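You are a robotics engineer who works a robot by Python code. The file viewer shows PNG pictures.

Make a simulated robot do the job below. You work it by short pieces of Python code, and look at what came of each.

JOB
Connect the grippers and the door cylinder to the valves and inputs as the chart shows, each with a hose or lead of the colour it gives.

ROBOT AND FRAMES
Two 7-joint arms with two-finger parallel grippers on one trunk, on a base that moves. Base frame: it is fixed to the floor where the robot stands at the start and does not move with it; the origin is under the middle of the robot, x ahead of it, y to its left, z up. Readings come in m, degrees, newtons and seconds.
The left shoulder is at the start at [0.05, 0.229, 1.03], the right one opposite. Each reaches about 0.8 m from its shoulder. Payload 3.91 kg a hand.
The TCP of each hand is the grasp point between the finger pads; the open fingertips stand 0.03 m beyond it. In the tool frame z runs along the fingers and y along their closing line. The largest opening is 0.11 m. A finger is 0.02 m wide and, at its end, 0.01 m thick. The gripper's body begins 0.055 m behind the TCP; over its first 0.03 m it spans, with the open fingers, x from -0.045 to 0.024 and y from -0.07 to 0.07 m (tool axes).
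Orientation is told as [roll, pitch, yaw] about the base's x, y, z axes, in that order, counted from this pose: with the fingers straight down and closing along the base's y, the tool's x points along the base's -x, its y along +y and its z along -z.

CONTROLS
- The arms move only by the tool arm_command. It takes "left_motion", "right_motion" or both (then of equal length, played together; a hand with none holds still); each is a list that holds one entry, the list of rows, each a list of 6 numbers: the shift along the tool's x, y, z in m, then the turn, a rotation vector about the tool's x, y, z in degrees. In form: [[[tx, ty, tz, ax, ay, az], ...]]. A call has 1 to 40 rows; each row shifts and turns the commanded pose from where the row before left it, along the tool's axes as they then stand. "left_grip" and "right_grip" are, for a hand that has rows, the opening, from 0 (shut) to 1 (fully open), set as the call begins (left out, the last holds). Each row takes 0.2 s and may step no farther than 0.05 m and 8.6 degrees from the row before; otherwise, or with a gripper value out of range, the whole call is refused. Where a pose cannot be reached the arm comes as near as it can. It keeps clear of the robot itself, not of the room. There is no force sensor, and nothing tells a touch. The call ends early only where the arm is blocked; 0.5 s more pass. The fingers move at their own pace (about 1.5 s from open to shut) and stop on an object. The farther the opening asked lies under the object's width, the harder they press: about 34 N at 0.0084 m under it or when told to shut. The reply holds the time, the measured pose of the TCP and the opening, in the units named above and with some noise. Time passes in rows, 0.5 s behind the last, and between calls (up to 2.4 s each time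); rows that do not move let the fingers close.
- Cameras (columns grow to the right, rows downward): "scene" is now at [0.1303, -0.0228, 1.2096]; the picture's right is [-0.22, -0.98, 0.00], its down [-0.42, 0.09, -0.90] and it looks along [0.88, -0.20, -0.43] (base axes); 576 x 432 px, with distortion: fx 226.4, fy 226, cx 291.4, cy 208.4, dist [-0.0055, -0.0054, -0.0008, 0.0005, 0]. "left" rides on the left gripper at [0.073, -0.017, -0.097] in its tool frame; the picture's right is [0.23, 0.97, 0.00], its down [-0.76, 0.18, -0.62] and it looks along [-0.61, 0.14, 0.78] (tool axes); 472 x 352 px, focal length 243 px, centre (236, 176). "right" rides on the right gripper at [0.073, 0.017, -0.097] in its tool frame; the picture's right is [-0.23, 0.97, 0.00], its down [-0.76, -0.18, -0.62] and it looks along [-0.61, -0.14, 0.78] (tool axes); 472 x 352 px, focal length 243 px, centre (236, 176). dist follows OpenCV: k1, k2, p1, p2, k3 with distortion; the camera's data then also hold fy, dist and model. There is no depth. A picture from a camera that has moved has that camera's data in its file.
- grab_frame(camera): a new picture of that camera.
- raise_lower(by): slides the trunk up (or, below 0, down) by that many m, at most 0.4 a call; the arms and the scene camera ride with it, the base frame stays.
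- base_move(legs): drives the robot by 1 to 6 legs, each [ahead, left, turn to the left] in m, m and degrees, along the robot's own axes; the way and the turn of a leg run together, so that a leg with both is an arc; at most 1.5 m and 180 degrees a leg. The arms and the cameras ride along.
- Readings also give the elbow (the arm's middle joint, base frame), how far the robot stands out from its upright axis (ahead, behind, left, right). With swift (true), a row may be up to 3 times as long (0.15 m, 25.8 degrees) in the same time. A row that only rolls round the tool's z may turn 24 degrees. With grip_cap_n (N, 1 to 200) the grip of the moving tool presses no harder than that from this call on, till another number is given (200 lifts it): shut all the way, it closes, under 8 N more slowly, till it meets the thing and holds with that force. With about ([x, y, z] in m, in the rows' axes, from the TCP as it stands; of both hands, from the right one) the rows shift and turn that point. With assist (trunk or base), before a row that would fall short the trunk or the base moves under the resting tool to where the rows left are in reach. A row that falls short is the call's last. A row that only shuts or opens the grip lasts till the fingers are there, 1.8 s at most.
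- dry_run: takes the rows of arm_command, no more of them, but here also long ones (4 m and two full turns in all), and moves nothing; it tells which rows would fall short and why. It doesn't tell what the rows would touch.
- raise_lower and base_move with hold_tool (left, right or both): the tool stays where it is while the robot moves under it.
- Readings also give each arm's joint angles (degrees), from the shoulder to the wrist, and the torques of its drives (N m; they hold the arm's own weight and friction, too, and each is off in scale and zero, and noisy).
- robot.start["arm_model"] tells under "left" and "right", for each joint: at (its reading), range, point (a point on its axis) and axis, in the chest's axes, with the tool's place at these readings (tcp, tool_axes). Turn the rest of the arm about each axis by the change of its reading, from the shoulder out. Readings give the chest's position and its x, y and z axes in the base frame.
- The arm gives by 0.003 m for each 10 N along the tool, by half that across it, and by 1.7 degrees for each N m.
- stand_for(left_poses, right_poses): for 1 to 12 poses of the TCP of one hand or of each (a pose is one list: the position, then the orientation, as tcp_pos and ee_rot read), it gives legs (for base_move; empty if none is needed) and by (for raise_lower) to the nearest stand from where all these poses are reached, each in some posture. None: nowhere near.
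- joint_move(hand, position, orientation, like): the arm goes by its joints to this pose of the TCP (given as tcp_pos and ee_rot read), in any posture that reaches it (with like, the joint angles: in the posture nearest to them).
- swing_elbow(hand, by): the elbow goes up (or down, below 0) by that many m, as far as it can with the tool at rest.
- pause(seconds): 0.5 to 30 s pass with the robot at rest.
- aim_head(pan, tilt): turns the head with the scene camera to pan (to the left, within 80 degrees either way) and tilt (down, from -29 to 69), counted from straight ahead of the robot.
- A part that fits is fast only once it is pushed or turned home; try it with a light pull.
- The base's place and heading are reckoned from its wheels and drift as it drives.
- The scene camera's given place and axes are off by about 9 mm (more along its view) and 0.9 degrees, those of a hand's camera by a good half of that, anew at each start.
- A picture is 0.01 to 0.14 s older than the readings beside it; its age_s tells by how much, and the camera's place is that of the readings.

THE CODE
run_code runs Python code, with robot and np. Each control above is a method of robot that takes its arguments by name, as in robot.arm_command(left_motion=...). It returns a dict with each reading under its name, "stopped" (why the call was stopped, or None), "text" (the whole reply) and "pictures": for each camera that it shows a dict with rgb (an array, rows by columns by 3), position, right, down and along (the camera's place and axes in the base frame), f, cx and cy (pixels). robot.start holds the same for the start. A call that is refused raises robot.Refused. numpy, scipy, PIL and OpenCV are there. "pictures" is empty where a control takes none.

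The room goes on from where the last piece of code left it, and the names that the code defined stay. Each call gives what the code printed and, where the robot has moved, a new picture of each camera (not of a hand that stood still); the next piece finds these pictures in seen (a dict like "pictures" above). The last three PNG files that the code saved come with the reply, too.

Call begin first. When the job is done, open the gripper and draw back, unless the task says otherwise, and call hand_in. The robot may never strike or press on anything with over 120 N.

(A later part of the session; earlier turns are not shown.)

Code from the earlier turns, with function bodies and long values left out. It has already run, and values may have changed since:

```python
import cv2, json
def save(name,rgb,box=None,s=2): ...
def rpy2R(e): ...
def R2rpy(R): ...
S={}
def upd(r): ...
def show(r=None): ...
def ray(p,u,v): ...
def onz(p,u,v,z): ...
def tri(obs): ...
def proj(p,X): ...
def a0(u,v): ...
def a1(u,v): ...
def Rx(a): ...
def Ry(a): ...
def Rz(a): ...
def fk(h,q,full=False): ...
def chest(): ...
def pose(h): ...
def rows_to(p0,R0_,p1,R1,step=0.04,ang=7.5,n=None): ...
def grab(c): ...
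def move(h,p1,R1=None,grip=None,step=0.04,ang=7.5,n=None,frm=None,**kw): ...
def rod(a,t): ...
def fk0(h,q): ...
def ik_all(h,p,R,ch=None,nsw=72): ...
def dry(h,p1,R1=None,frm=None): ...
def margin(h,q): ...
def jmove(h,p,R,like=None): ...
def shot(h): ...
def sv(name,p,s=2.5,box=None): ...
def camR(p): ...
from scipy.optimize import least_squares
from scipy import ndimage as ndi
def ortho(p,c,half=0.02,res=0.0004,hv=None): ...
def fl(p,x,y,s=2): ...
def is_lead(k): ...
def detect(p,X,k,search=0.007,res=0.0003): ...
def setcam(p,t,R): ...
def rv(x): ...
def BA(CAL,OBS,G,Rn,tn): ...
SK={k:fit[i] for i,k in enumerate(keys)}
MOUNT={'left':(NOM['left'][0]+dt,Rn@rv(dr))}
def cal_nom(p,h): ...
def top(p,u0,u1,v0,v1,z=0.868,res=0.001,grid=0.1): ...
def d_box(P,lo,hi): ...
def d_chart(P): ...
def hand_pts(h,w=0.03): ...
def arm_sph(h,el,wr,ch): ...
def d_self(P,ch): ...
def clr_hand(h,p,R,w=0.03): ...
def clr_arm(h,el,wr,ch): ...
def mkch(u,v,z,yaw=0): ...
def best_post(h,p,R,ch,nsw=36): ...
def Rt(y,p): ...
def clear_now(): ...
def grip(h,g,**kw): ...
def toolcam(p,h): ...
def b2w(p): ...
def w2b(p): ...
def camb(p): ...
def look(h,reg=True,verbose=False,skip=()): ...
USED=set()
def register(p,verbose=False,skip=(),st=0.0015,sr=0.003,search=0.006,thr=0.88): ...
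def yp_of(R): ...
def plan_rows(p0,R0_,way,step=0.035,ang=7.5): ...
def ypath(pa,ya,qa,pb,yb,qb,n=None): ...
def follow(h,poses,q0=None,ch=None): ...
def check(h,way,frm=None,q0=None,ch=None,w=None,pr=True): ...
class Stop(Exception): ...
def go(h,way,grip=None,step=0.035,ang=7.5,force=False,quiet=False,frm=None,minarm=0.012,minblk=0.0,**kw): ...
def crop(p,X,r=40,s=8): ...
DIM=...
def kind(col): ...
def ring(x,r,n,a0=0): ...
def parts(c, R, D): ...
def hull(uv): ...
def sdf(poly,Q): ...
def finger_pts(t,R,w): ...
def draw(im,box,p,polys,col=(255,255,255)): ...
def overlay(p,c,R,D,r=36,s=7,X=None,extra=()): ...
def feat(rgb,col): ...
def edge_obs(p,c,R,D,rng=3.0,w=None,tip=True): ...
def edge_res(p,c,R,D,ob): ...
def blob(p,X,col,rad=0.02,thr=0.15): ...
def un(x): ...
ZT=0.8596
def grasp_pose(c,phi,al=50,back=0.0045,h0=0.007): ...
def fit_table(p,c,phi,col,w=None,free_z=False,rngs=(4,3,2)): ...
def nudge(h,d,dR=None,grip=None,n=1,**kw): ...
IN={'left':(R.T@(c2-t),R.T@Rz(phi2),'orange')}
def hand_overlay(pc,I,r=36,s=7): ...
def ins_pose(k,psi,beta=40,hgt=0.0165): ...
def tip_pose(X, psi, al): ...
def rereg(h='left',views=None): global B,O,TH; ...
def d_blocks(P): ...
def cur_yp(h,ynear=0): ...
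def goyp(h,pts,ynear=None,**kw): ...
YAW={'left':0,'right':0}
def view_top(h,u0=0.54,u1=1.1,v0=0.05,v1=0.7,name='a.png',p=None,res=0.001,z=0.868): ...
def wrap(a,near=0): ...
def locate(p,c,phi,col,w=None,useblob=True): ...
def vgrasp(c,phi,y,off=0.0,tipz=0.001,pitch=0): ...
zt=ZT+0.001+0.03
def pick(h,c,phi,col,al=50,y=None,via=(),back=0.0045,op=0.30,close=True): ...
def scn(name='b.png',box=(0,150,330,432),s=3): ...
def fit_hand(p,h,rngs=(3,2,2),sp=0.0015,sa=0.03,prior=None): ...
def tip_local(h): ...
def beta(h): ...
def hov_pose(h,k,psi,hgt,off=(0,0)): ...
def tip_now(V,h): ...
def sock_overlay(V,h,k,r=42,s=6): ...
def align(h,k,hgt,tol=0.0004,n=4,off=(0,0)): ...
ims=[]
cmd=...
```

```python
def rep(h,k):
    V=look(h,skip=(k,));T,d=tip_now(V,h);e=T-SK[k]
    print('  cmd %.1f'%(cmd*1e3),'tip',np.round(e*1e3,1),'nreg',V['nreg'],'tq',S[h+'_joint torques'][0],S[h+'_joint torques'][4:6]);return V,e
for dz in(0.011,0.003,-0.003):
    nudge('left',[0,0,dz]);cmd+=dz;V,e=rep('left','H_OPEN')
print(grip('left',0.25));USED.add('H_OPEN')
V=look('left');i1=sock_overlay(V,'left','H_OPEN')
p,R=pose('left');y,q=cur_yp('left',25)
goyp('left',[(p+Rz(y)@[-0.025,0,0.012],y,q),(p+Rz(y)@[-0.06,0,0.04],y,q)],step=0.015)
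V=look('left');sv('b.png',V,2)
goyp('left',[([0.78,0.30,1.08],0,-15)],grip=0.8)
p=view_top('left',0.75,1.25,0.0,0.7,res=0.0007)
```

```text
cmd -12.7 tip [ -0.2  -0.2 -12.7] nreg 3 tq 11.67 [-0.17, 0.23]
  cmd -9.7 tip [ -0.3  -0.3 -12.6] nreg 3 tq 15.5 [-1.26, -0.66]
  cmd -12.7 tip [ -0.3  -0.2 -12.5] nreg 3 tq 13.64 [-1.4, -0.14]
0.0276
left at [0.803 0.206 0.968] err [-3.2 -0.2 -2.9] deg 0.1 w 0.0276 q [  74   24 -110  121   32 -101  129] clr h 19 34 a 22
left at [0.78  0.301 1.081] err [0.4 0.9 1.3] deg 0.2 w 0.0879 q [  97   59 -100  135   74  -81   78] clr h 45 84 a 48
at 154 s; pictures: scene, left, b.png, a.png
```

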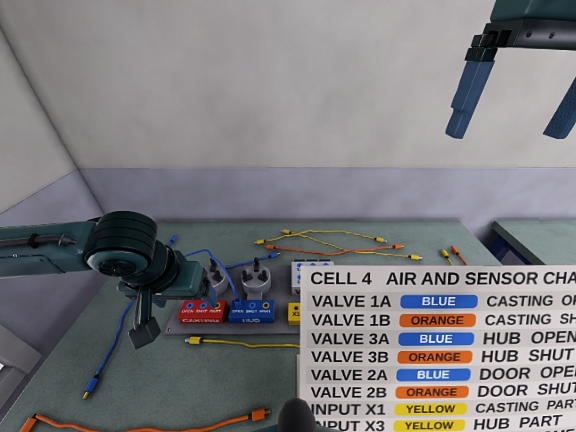

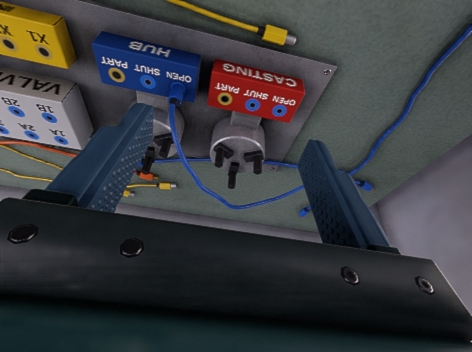

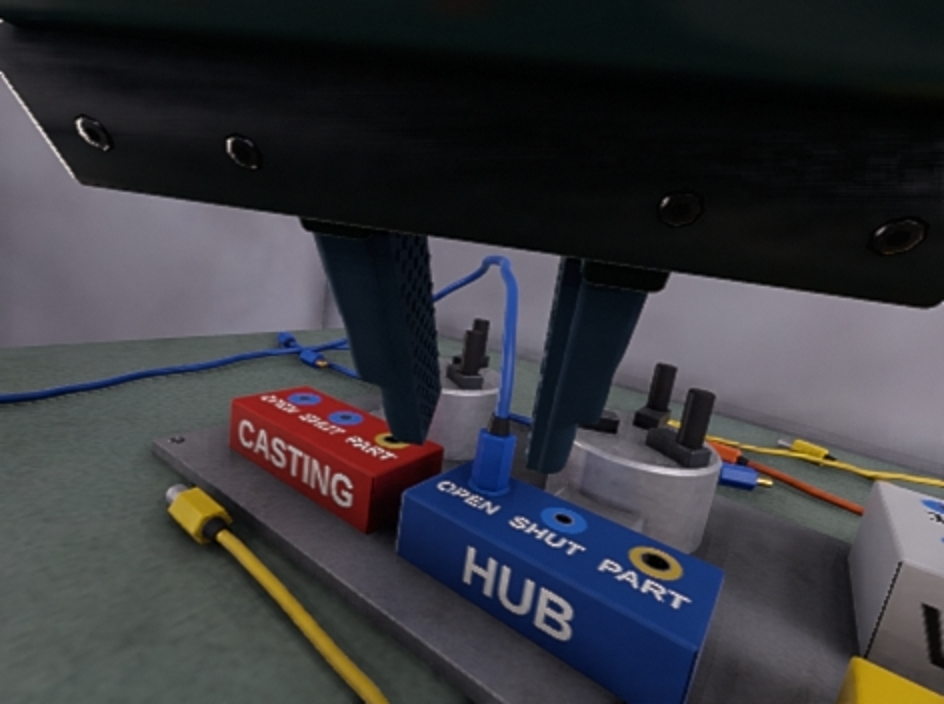

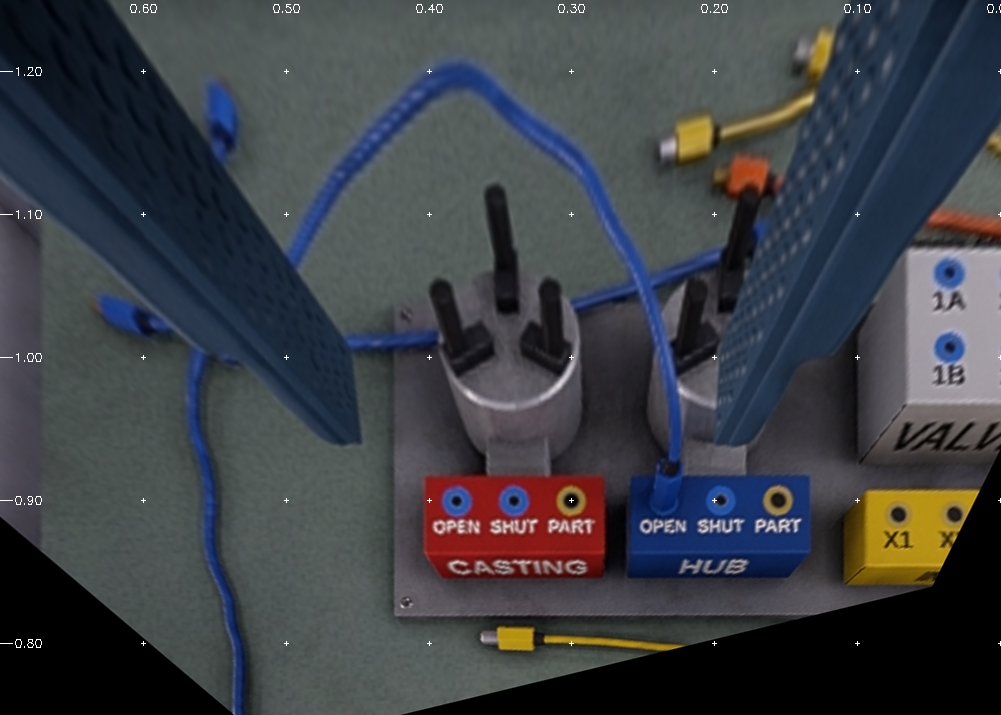

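```python
goyp('left',[([0.88,0.48,1.08],0,-10)],grip=1.0)
p=view_top('left',0.80,1.25,0.3,0.7,res=0.0005)
```

```text
left at [0.881 0.479 1.081] err [ 1.1 -0.6  0.7] deg 0.2 w 0.11 q [ 93  71 -97 102  85 -77  32] clr h 170 137 a 52
at 156 s; pictures: scene, left, a.png
```

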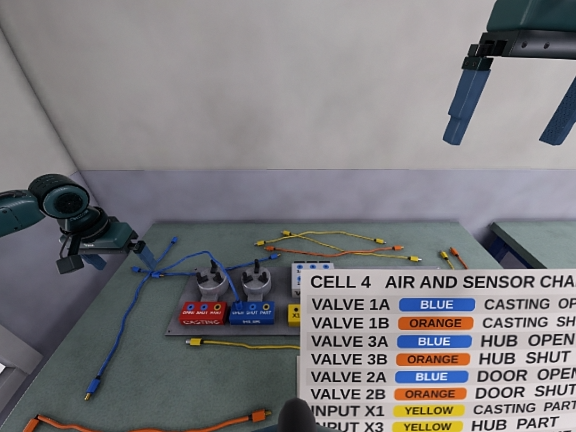

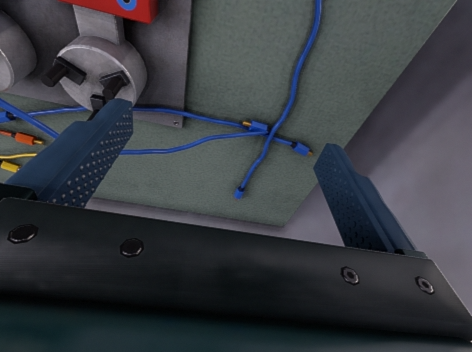

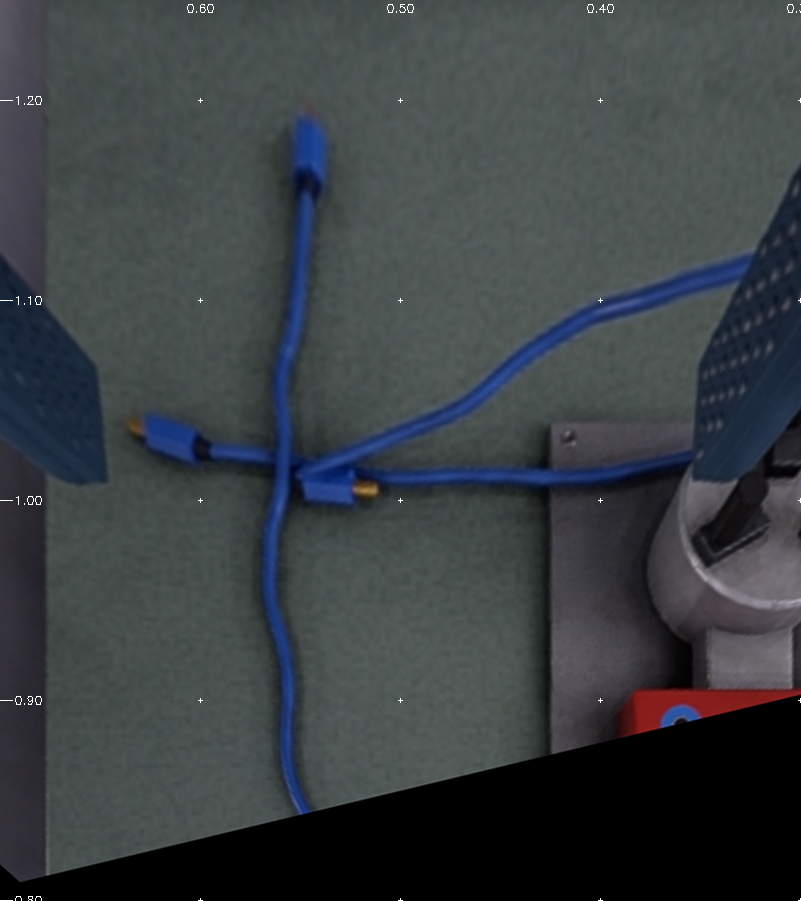

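```python
pA=p
goyp('left',[([0.96,0.50,1.0],-20,-10)],grip=1.0)
pB=look('left')
THR={'blue':0.05,'orange':0.12,'yellow':0.12}
def along_ray(pA,X,pB,col,z0=0.86,z1=1.1):
    o=pA['position'];X=np.array(X,float);zs=np.arange(z0,z1,0.0005);P=o+np.outer((zs-o[2])/(X[2]-o[2]),X-o)
    uv=(proj(pB,P)-0.5).astype(np.float32);f=cv2.remap(feat(pB['rgb'],col),uv[None,:,0],uv[None,:,1],cv2.INTER_LINEAR,borderValue=-1)[0]
    lab,n=ndi.label(f>THR[col]);return [(np.round(P[lab==i].mean(0),4),int((lab==i).sum())) for i in range(1,n+1)]
for X in([1.020,0.535],[1.029,0.51],[1.040,0.485],[1.047,0.468],[1.075,0.432]): print(X,along_ray(pA,X+[0.868],pB,'blue'))
view_top('left',0.90,1.25,0.3,0.7,res=0.0006,p=pB);
```

```text
left at [0.961 0.501 0.999] err [ 0.7  0.7 -1.1] deg 0.1 w 0.11 q [  84   57 -100   74   92  -65   -3] clr h 352 70 a 59
[1.02, 0.535] [(array([0.9926, 0.5266, 0.9035]), 171)]
[1.029, 0.51] [(array([1.0105, 0.5065, 0.891 ]), 91), (array([0.9401, 0.4931, 0.9787]), 46)]
[1.04, 0.485] [(array([1.0068, 0.4824, 0.9075]), 85), (array([0.9184, 0.4753, 1.0127]), 14)]
[1.047, 0.468] [(array([1.0111, 0.4676, 0.9095]), 67), (array([0.923 , 0.4667, 1.0115]), 1)]
[1.075, 0.432] [(array([1.021 , 0.4384, 0.9242]), 64), (array([0.9435, 0.4477, 1.005 ]), 3), (array([0.9409, 0.448 , 1.0077]), 2), (array([0.9373, 0.4484, 1.0115]), 1), (array([0.9344, 0.4488, 1.0145]), 1), (array([0.9325, 0.449 , 1.0165]), 5), (array([0.9282, 0.4495, 1.021 ]), 1)]
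at 157 s; pictures: scene, left, a.png
```

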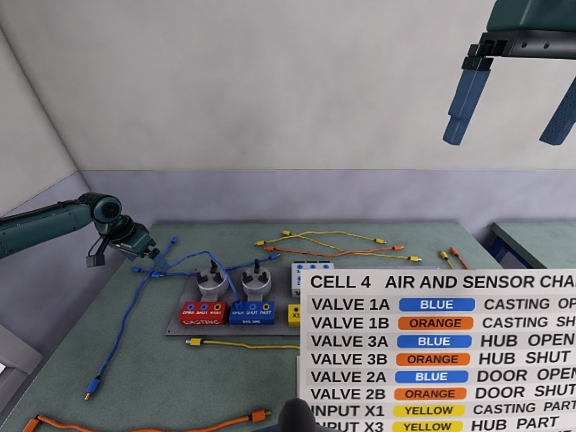

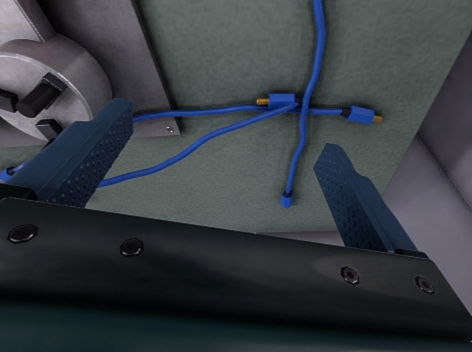

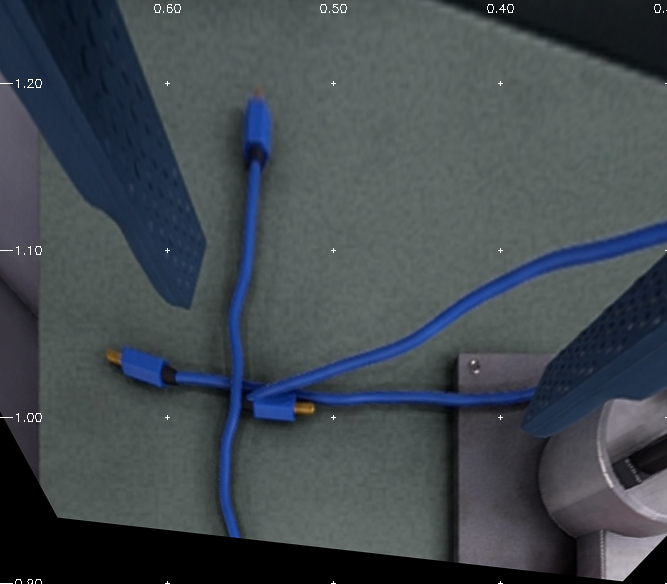

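```python
Rg=Ry(-10)@Rt(-90,0);Xh=np.array([1.009,0.498,0.895]);gp=Xh-0.02*Rg[:,2]
go('left',[(gp+[0,0,0.05],Rg)],grip=0.4);YAW['left']=-90
pC=look('left')
for X in([1.029,0.51],[1.035,0.497],[1.040,0.485],[1.047,0.468]): print(X,along_ray(pA,X+[0.868],pC,'blue',z1=0.93))
im=pC['rgb'].copy();cv2.circle(im,tuple(np.int32(proj(pC,Xh))),2,(255,255,0),-1);save('a.png',im[::-1,::-1],(120,140,360,352),3)
```

```text
left at [1.003 0.498 0.966] err [-2.1 -0.3  1.3] deg 0.2 w 0.0435 q [ 81  46 -99  59  90 -63 -77] clr h 405 70 a 95
[1.029, 0.51] [(array([1.0079, 0.506 , 0.8942]), 30), (array([0.9831, 0.5013, 0.9252]), 6)]
[1.035, 0.497] [(array([1.008 , 0.4935, 0.9007]), 30), (array([0.9856, 0.4905, 0.928 ]), 5)]
[1.04, 0.485] [(array([1.0066, 0.4823, 0.9077]), 32)]
[1.047, 0.468] [(array([1.0092, 0.4676, 0.9117]), 20), (array([0.999 , 0.4675, 0.9235]), 21)]
at 159 s; pictures: scene, left, a.png
```

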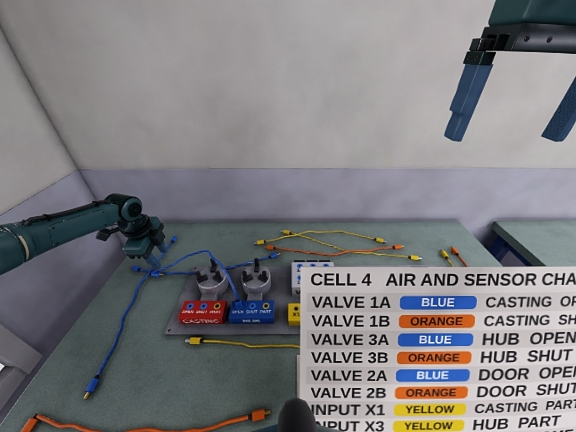

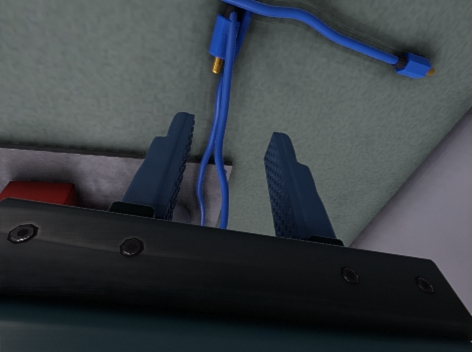

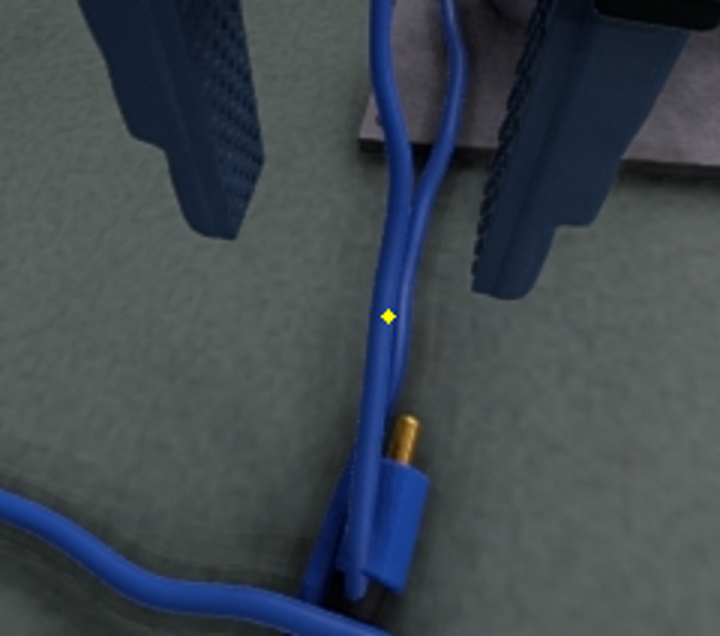

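```python
Xh=np.array([1.008,0.499,0.8975]);gp=Xh-0.02*Rg[:,2]
go('left',[(gp,Rg)],grip=0.3);print(grip('left',0))
go('left',[(gp+[-0.01,0,0.06],Rg)],step=0.02)
V1=look('left')
go('left',[([0.90,0.50,1.03],Rt(-85,0)),([0.80,0.47,1.02],Rt(-70,0)),([0.735,0.42,0.99],Rt(-55,0))],step=0.02)
V2=look('left');s2=grab('scene')
save('a.png',np.hstack([V1['rgb'][::-1,::-1],V2['rgb'][::-1,::-1]]),None,1.5);save('b.png',s2['rgb'],(0,170,330,432),3)
```

```text
left at [1.006 0.498 0.917] err [ 1.3 -0.7 -0.1] deg 0.4 w 0.0327 q [ 75  42 -99  52  91 -58 -79] clr h 430 42 a 137
0.005
left at [0.995 0.501 0.977] err [ 0.6  2.3 -0.6] deg 0.3 w 0.005 q [  84   49 -103   63   92  -64  -75] clr h 422 74 a 118
left at [0.734 0.418 0.99 ] err [-1.1 -1.8 -0.1] deg 0.3 w 0.0051 q [  82   79 -104  128   74  -74   -3] clr h 257 117 a 39
at 170 s; pictures: scene, left, a.png, b.png
```

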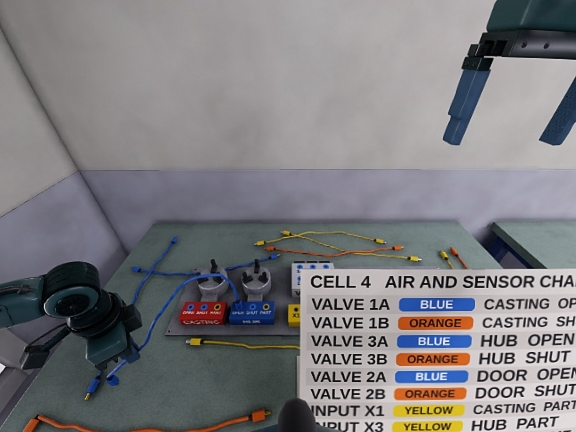

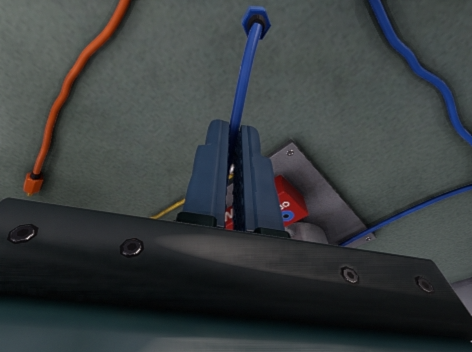

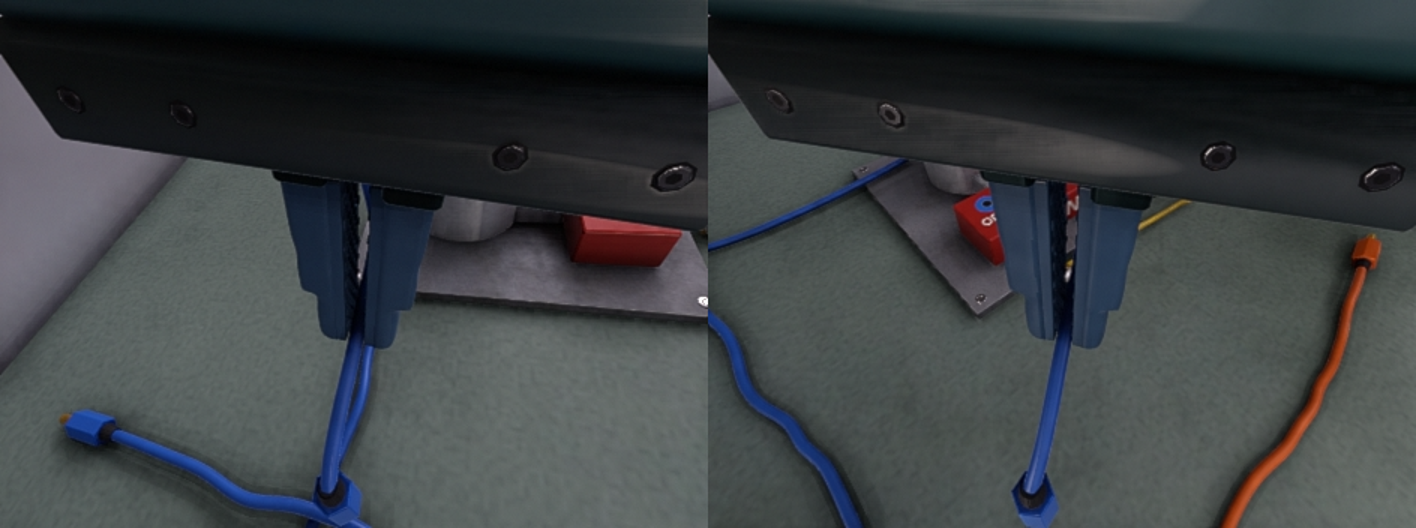

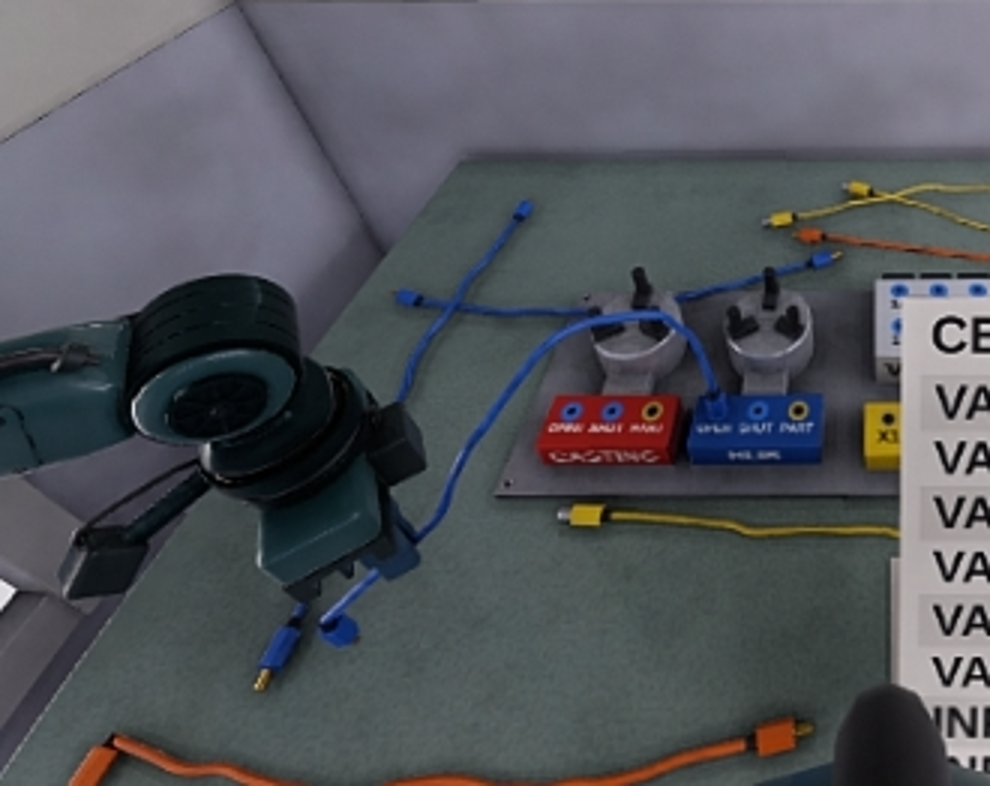

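```python
hl=Rg.T@(np.array([1.006,0.553,0.869])-gp);print(hl,proj(toolcam(V2,'left'),hl))
def lay(h,hl,R,hinge_end,phi,Lp=0.045,H=0.0075,pre=True):
    d=Rz(phi)[:,0];tip=np.array([hinge_end[0],hinge_end[1],ZT])+Lp*d;way=[]
    if pre: way.append((tip+[0,0,Lp+0.015]-R@hl,R))
    for a in(88,75,60,40,20):
        a=np.radians(a);way.append((tip-Lp*np.cos(a)*d+[0,0,Lp*np.sin(a)+0.002*np.cos(a)]-R@hl,R))
    way.append((np.array([hinge_end[0],hinge_end[1],ZT+H+0.001])-0.006*d-R@hl,R))
    return way
R=Rt(-50,0)
way=lay('left',hl,R,[0.712,0.44],130)
go('left',way[:1],step=0.015);upd(robot.pause(seconds=1.5));YAW['left']=-50
go('left',way[1:],step=0.008)
V1=look('left');grip('left',0.3);V2=look('left')
p,R=pose('left');go('left',[(p+[0,0,0.06],R)],step=0.02)
goyp('left',[([0.70,0.45,1.03],-50,15)],grip=0.8)
save('b.png',np.hstack([V1['rgb'][::-1,::-1],V2['rgb'][::-1,::-1]]),None,1.2)
p=view_top('left',0.58,0.92,0.25,0.65,res=0.0006)
```

```text
[ 0.054  -0.0069  0.0477] [241.8206  25.7587]
left at [0.724 0.438 0.968] err [0.9 0.5 0.6] deg 0.2 w 0.0051 q [  79   82 -106  126   72  -70   -2] clr h 273 97 a 37
left at [0.754 0.398 0.915] err [-1.6 -0.4 -0.5] deg 0.4 w 0.0053 q [  77   68 -112  118   69  -64    7] clr h 252 46 a 38
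left at [0.755 0.399 0.975] err [0.5 0.8 0. ] deg 0.1 w 0.0332 q [  83   72 -107  124   75  -72    5] clr h 240 75 a 51
left at [0.7   0.449 1.027] err [ 0.2 -1.3 -3. ] deg 0.3 w 0.0876 q [  89   80 -105  131   80  -93    2] clr h 246 117 a 38
at 181 s; pictures: scene, left, b.png, a.png
```

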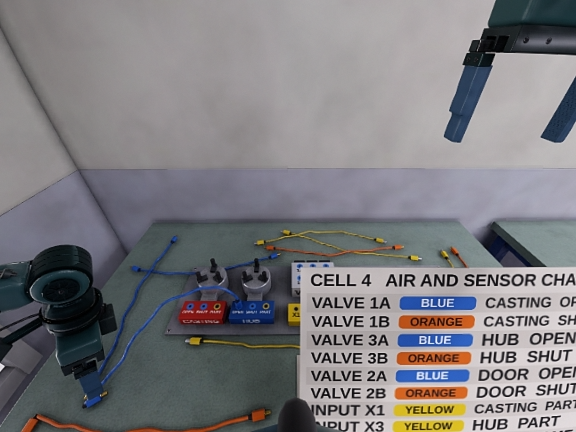

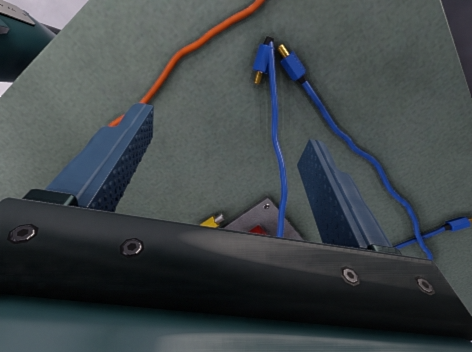

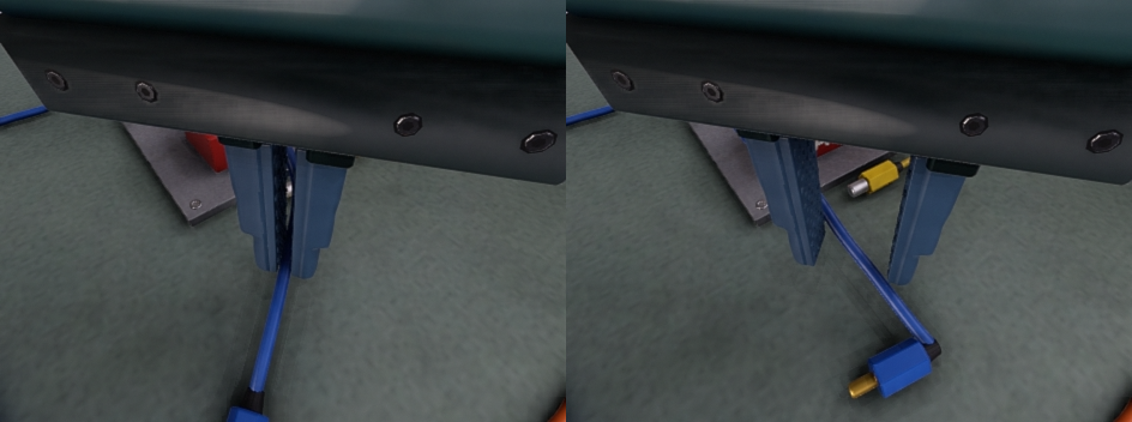

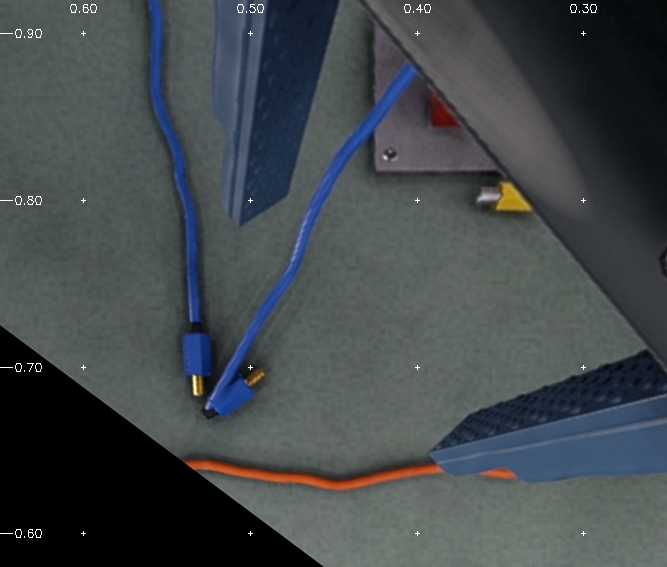

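```python
goyp('left',[([0.775,0.515,0.96],-90,0)],grip=0.0)
goyp('left',[([0.775,0.515,zt+0.0005],-90,0)],step=0.02)
goyp('left',[([0.775,0.575,zt+0.0005],-90,0)],step=0.015)
goyp('left',[([0.775,0.57,0.96],-90,0),([0.70,0.48,1.03],-20,15)])
grip('left',0.8)
p=view_top('left',0.58,0.92,0.3,0.68,res=0.0006)
c,phi,ql=locate(p,[0.683,0.51,0.8671],-52,'blue');print(c,phi,ql)
gp,gR=grasp_pose(c,phi)
goyp('left',[([0.68,0.50,1.0],60,10),(gp+[0,0,0.035],phi+180,50),(gp,phi+180,50)],test=True)
```

```text
left at [0.777 0.516 0.964] err [1.7 1.5 3.7] deg 0.3 w 0.0 q [  83   82 -108  109   80  -67  -60] clr h 281 90 a 34
left at [0.773 0.513 0.892] err [-2.1 -1.7  0.6] deg 0.5 w 0.0 q [  78   75 -115  102   78  -55  -59] clr h 385 21 a 39
left at [0.776 0.577 0.89 ] err [ 0.9  2.4 -1.1] deg 0.2 w 0.0 q [  77   78 -114   93   84  -54  -72] clr h 418 21 a 40
left at [0.701 0.478 1.029] err [ 0.5 -2.4 -1. ] deg 0.5 w 0.0 q [ 85  85 -99 125  86 -92  21] clr h 305 43 a 32
[0.684  0.5113 0.8671] -51.97716888060635 (68, 0.23086577011922316)
check: rows 26 hand-chart 308 hand-blocks 17 arm 30 self 206 ikerr 14.6 qend [  94.  103. -147.  100.  164.  -33.   55.]
left hand would fall short: row 26 (row 26: joint 3, 5 at its end (1 is at the shoulder); short by 0.014 m and 0.0 degrees; another posture of the arm reaches the last pose; with assist the robot looks for a place from which the rows are in reach)
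at 190 s; pictures: scene, left, a.png
```

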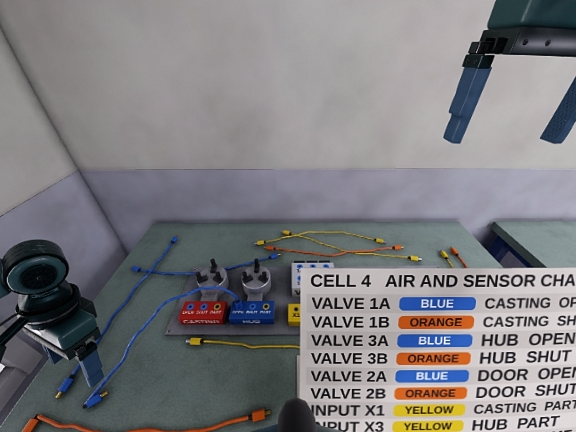

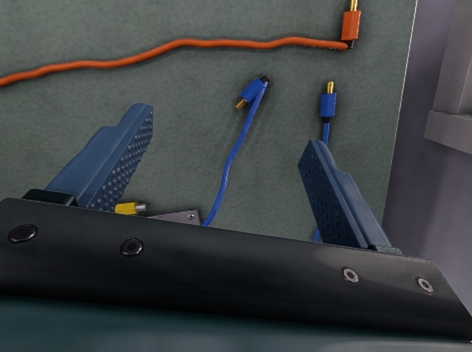

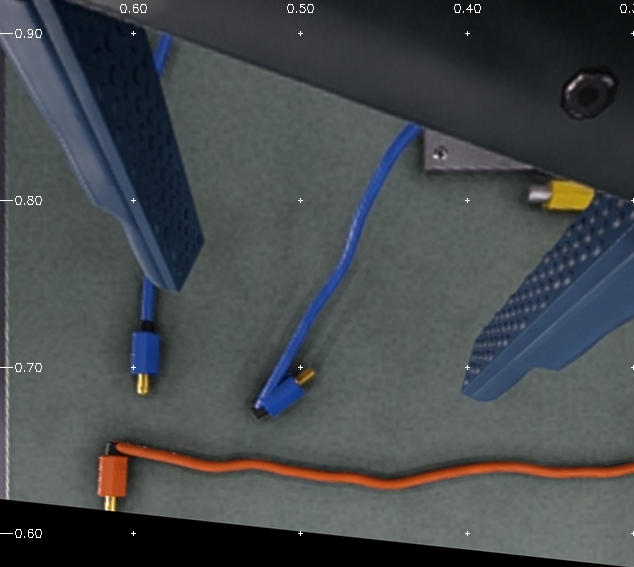

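```python
def lst(h,p,R,ch=None,nsw=36):
    ch=ch or chest()
    for q,el,wr in ik_all(h,p,R,ch,nsw):
        d=clr_arm(h,el,wr,ch);print(np.round(q).astype(int),np.round(el,2),'clr %.0f self %.0f'%(d[0]*1e3,d[1]*1e3))
lst('left',gp,gR);print(S['left_joint angles'],w2b(S['left_elbow']))
```

```text
[-29  23  42  98  85 -86  92] [0.34 0.46 1.03] clr 47 self 103
[-29  23  42  98 -95  86 -88] [0.34 0.46 1.03] clr 47 self 103
[-34  29  38  98  92 -79  92] [0.33 0.49 1.05] clr 47 self 119
[-34  29  38  98 -88  79 -88] [0.33 0.49 1.05] clr 47 self 119
[-39  35  34  98  98 -71  91] [0.32 0.52 1.08] clr 47 self 135
[-39  35  34  98 -82  71 -89] [0.32 0.52 1.08] clr 47 self 135
[ 141  145 -146   98   98  -71   91] [0.32 0.52 1.08] clr 47 self 135
[ 141  145 -146   98  -82   71  -89] [0.32 0.52 1.08] clr 47 self 135
[-44  41  30  98 106 -64  89] [0.32 0.54 1.11] clr 47 self 151
[-44  41  30  98 -74  64 -91] [0.32 0.54 1.11] clr 47 self 151
[-49  48  27  98 113 -57  86] [0.32 0.56 1.14] clr 47 self 166
[-49  48  27  98 -67  57 -94] [0.32 0.56 1.14] clr 47 self 166
[-54  54  24  98 123 -50  82] [0.33 0.59 1.17] clr 47 self 179
[-54  54  24  98 -57  50 -98] [0.33 0.59 1.17] clr 47 self 179
[-60  61  22  98 134 -44  75] [0.35 0.6  1.19] clr 47 self 191
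[ -60   61   22   98  -46   44 -105] [0.35 0.6  1.19] clr 47 self 191
[-66  68  21  98 147 -39  67] [0.37 0.62 1.22] clr 47 self 200
[ -66   68   21   98  -33   39 -113] [0.37 0.62 1.22] clr 47 self 200
[  29   94  -95   98 -163  -35   29] [0.46 0.64 1.28] clr 30 self 213
[  29   94  -95   98   17   35 -151] [0.46 0.64 1.28] clr 30 self 213
[ 140   82  147   98 -147  -39   17] [0.5  0.64 1.3 ] clr 32 self 212
[ 140   82  147   98   33   39 -163] [0.5  0.64 1.3 ] clr 32 self 212
[ -40   98  -33   98 -147  -39   17] [0.5  0.64 1.3 ] clr 32 self 212
[ -40   98  -33   98   33   39 -163] [0.5  0.64 1.3 ] clr 32 self 212
[ -58  104  -22   98 -134  -43    8] [0.53 0.63 1.31] clr 38 self 208
[ -58  104  -22   98   46   43 -172] [0.53 0.63 1.31] clr 38 self 208
[ 87  35 147  98 -86 -86  -8] [0.71 0.52 1.25] clr 47 self 144
[ 87  35 147  98  94  86 172] [0.71 0.52 1.25] clr 47 self 144
[ 82  29 143  98 -79 -94  -7] [0.72 0.49 1.23] clr 47 self 131
[  76   24  138   98  -73 -101   -5] [0.73 0.47 1.2 ] clr 47 self 117
[  71   18  133   98  -65 -108   -3] [0.73 0.44 1.18] clr 47 self 103
[  65   13  128   98  -57 -115    1] [0.73 0.42 1.15] clr 47 self 88
[ -11    9   58   98   65 -108   86] [0.41 0.39 0.98] clr 47 self 65
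[ -11    9   58   98 -115  108  -94] [0.41 0.39 0.98] clr 47 self 65
[ -17   13   52   98   72 -101   89] [0.39 0.41 1.  ] clr 47 self 76
[ -17   13   52   98 -108  101  -91] [0.39 0.41 1.  ] clr 47 self 76
[-23  18  47  98  79 -94  91] [0.36 0.44 1.01] clr 47 self 89
[ -23   18   47   98 -101   94  -89] [0.36 0.44 1.01] clr 47 self 89
[84.6, 84.8, -99.1, 124.7, 86.1, -92.4, 20.7] [0.51   0.6373 1.2759]
at 190 s; pictures: none, as the robot has not moved
```

```python
pA=p
def hose_xy(p,X,col,z=0.868,r=0.012):
    im,XX=ortho(p,[X[0],X[1],z],r,0.0005);m=feat(im,col)>THR[col];lab,n=ndi.label(m)
    if n==0: return None
    cs=[XX[lab==i].mean(0) for i in range(1,n+1)];return min(cs,key=lambda c:np.linalg.norm(c[:2]-np.array(X[:2])))
goyp('left',[([0.715,0.497,0.965],-32,0)],grip=0.4)
pB=look('left')
goyp('left',[([0.69,0.46,0.975],-32,0)])
pC=look('left')
for X in([0.712,0.504],[0.727,0.496],[0.745,0.485]):
    X=hose_xy(pA,X,'blue',r=0.007);print(X,along_ray(pA,X,pC,'blue',z1=0.93),along_ray(pA,X,pB,'blue',z1=0.93))
```

```text
left at [0.717 0.496 0.964] err [ 1.7 -0.9 -1.2] deg 0.4 w 0.044 q [  76   90 -104  122   75  -68    3] clr h 310 95 a 30
left at [0.689 0.461 0.976] err [-0.8  0.7  1.5] deg 0.3 w 0.044 q [  76   91 -103  132   71  -70   12] clr h 289 99 a 30
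[0.7119 0.5038 0.868 ] [(array([0.7084, 0.5023, 0.884 ]), 97)] [(array([0.7095, 0.5028, 0.879 ]), 77)]
[0.7271 0.4958 0.868 ] [(array([0.7225, 0.4947, 0.8847]), 100)] [(array([0.7233, 0.4949, 0.882 ]), 89)]
[0.7448 0.4845 0.868 ] [(array([0.7344, 0.4838, 0.8987]), 2), (array([0.7274, 0.4834, 0.9192]), 12), (array([0.7244, 0.4832, 0.928 ]), 1)] [(array([0.7379, 0.484 , 0.8885]), 115)]
at 192 s; pictures: scene, left
```

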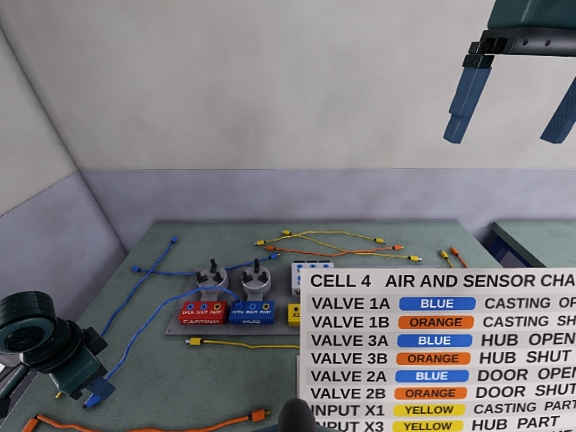

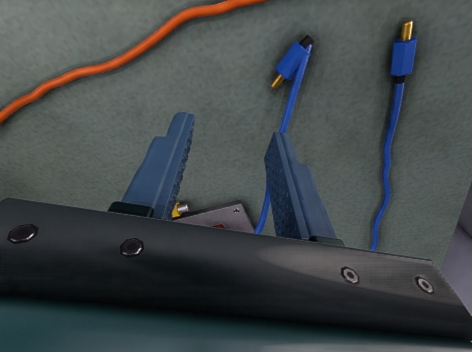

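```python
Rg=Rt(-30,0);Xh=np.array([0.7235,0.4945,0.883]);gp=Xh-0.022*Rg[:,2]
go('left',[(gp+[0,0,0.03],Rg),(gp,Rg)],grip=0.25);print(grip('left',0))
hl=Rg.T@(np.array([0.672,0.526,0.867])-gp);print(hl)
go('left',[(gp+[0.01,0,0.06],Rg)],step=0.015)
R=Rt(-45,0)
way=lay('left',hl,R,[0.70,0.552],172)
go('left',way[:1],step=0.015);upd(robot.pause(seconds=2));YAW['left']=-45
go('left',way[1:],step=0.008)
V1=look('left');grip('left',0.3);V2=look('left')
p,R=pose('left');go('left',[(p+[0,0,0.06],R)],step=0.02)
goyp('left',[([0.70,0.52,1.0],-15,15)],grip=0.8)
p=view_top('left',0.58,0.92,0.3,0.68,res=0.0006)
```

```text
left at [0.723 0.494 0.904] err [-0.8 -0.8 -0.9] deg 0.4 w 0.0277 q [  69   83 -106  115   70  -58    8] clr h 311 35 a 31
0.0049
[0.0604 0.0015 0.038 ]
left at [0.734 0.496 0.963] err [ 0.4  1.7 -2.3] deg 0.3 w 0.0049 q [  74   87 -100  119   76  -68    5] clr h 332 65 a 32
left at [0.696 0.513 0.959] err [-0.6 -1.8  1.4] deg 0.6 w 0.0049 q [  71   94 -101  123   75  -65  -13] clr h 338 88 a 30
left at [0.747 0.506 0.906] err [-0.3 -1.  -0.5] deg 0.3 w 0.0048 q [  72   80 -107  109   74  -59  -11] clr h 347 36 a 30
left at [0.748 0.505 0.968] err [ 0.9 -1.1  2.2] deg 0.0 w 0.0328 q [  76   86 -101  116   78  -68  -13] clr h 344 65 a 33
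left at [0.7   0.524 0.998] err [ 0.2  4.3 -1.5] deg 0.1 w 0.0875 q [ 78  88 -98 117  84 -87  15] clr h 341 103 a 31
at 207 s; pictures: scene, left, a.png
```

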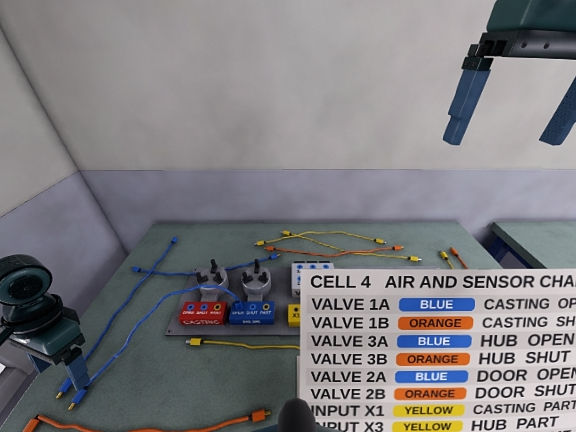

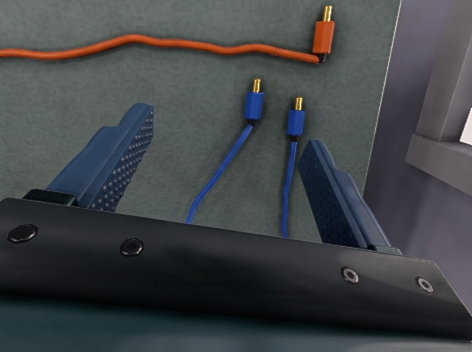

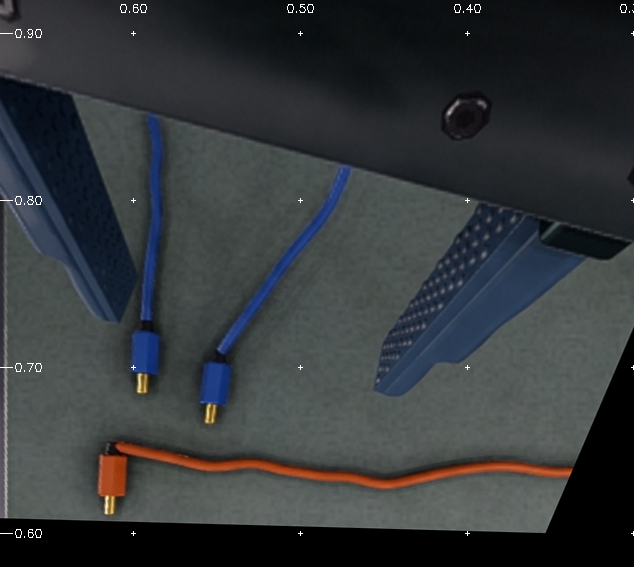

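```python
pick('left',[0.689,0.551,0.8671],171,'blue',op=0.27)
print(IN)
```

```text
view1 [0.6877 0.5517 0.8645] 171.4 (92, 0.16925110682626612)
view2 [0.6882 0.5515 0.8645] 171.3 (113, 0.23379427299860822)
view3 err mm [-0.   0.8 -1.3] (116, 0.2461516673266937)
view4 err mm [-0.3  0.8 -1.8] (115, 0.20671419828356363)
width 0.0147
in hand: tip shift mm [ 0.6  0.7 -0. ] tilt 0.1 n 41 med 0.21
{'left': (array([-0.0035,  0.    ,  0.0295]), array([[ 0.6458,  0.    ,  0.7635],
       [ 0.    , -1.    ,  0.    ],
       [ 0.7635,  0.    , -0.6458]]), 'blue')}
at 212 s; pictures: scene, left, a.png
```

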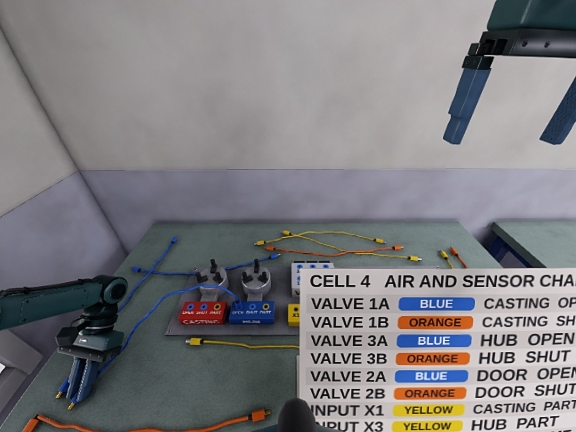

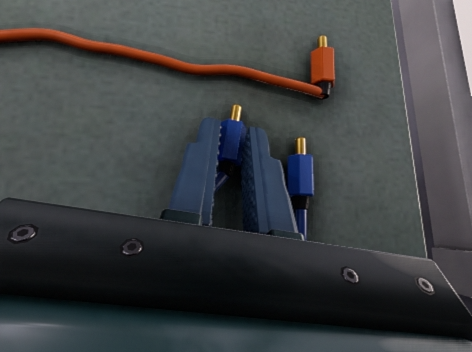

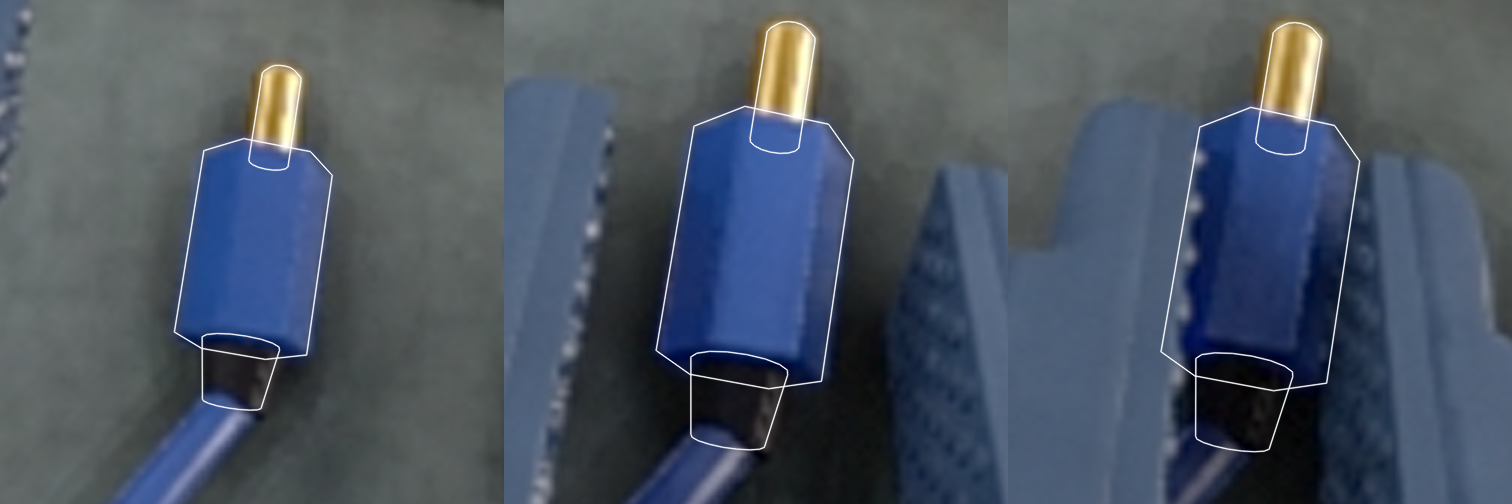

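```python
def fit_table(p,c,phi,col,w=None,free_z=False,rngs=(4,3,2)):
    D=DIM[kind(col)];x=np.zeros(3);c=np.array(c,float)
    def un(x): return c+[x[0],x[1],0],Rz(phi+np.degrees(x[2]))
    for rng in rngs:
        ob=edge_obs(p,*un(x),D,rng,w)
        if len(ob)<8: return c,phi,(len(ob),9.)
        s=least_squares(lambda x:edge_res(p,*un(x),D,ob)/0.3,x,loss='cauchy',x_scale=1e-3);x=s.x
    return un(x)[0],phi+np.degrees(x[2]),(len(ob),round(float(np.median(np.abs(s.fun))*0.3),2))
V=look('left');t,R=V['tool'];print('corner z',(t+R@[-0.01,0,0.03])[2],S['left_joint torques'])
ct,Rt_,col=IN['left'];cam=MOUNT['left'][0];d=(cam-ct);d/=np.linalg.norm(d)
hgt=lambda c:(R@(c-np.array([-0.01,0,0.03])))[2]
ct2=ct+d*(0.0073-hgt(ct))/((R@d)[2]);ct2[1]=0;print(ct,ct2,hgt(ct))
IN['left']=(ct2,Rt_,col)
nudge('left',[0,0,0.03],n=2)
I,pc=fit_hand(look('left'),'left')
save('a.png',np.hstack([hand_overlay(pc,IN['left']),hand_overlay(pc,I)]),None,1)
hp,hR=hov_pose('left','3A',-20,0.05)
goyp('left',[([0.72,0.50,1.0],-9,30),([0.76,0.36,1.08],-15,0),([0.84,0.2,1.10],-25,-30),([0.93,0.07,1.06],-25,-40),(hp,-20,-40)],test=True)
```

```text
corner z 0.8592957773765629 [8.06, 3.92, 2.49, -0.05, -0.14, 0.44, 0.01]
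[-0.0035  0.      0.0295] [-0.0024  0.      0.0277] 0.00526762254464255
in hand: tip shift mm [-0.   0.7  1. ] tilt 0.3 n 39 med 0.23
check: rows 24 hand-chart 42 hand-blocks 64 arm 45 self 45 ikerr 0.0 qend [ 76.   2. -95.  74.  41. -60.  66.]
every row is in reach
at 212 s; pictures: scene, left, a.png
```

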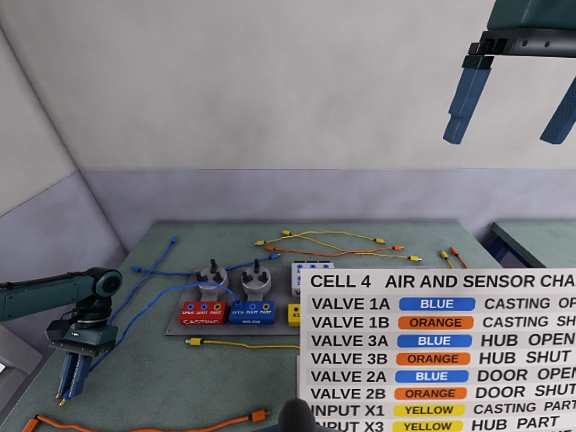

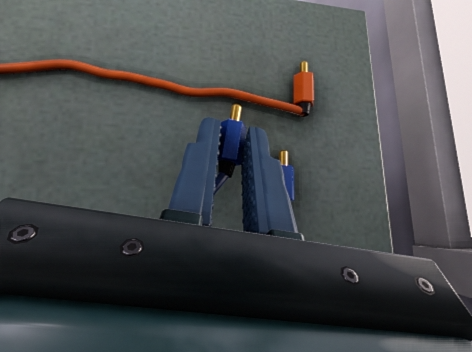

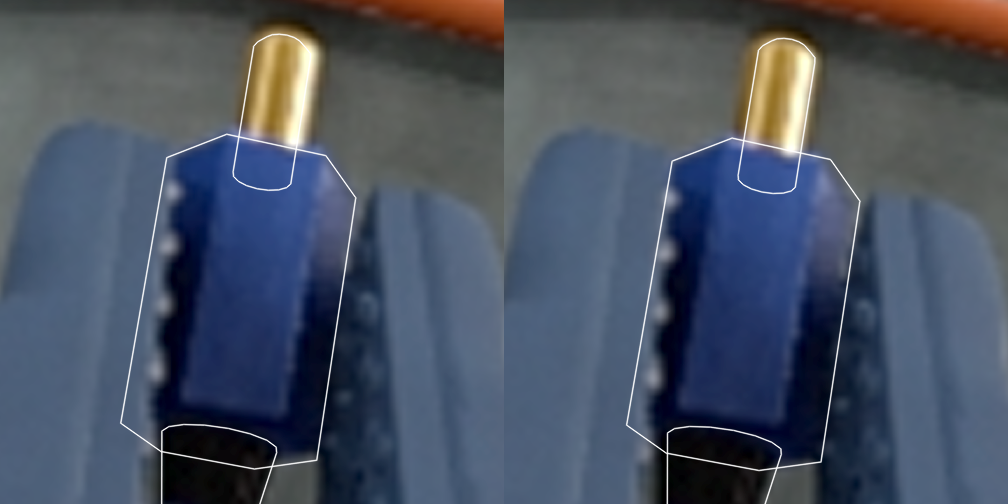

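```python
goyp('left',[([0.72,0.50,1.0],-9,30),([0.76,0.36,1.12],-15,0),([0.85,0.21,1.15],-25,-25)],step=0.025)
s1=grab('scene')
goyp('left',[([0.93,0.07,1.10],-25,-40),(hp,-20,-beta('left'))],step=0.02)
s2=grab('scene');V=look('left',verbose=True)
save('a.png',np.hstack([s1['rgb'][130:370,80:380],s2['rgb'][130:370,80:380]]),None,2.4)
clear_now()
```

```text
left at [0.849 0.212 1.152] err [-1.3  2.1  1.6] deg 0.3 w 0.0147 q [ 95  45 -87 123  76 -78  54] clr h 83 64 a 47
left at [0.982 0.002 1.007] err [-0.5 -0.2 -0.6] deg 0.2 w 0.0147 q [ 77   2 -97  74  42 -59  68] clr h 48 83 a 51
reg ['1A', '2A', '3A'] err [0.03 0.08 0.04] dt mm [1.2 0.5 0.5] dr [-0.02 -0.02  0.02]
left: hand-chart 65 hand-blocks 83 arm 68 self 46 el [0.76 0.32 1.21] | right: hand-chart 185 hand-blocks 438 arm 200 self 157 el [ 0.59 -0.33  1.48] |
at 222 s; pictures: scene, left, a.png
```

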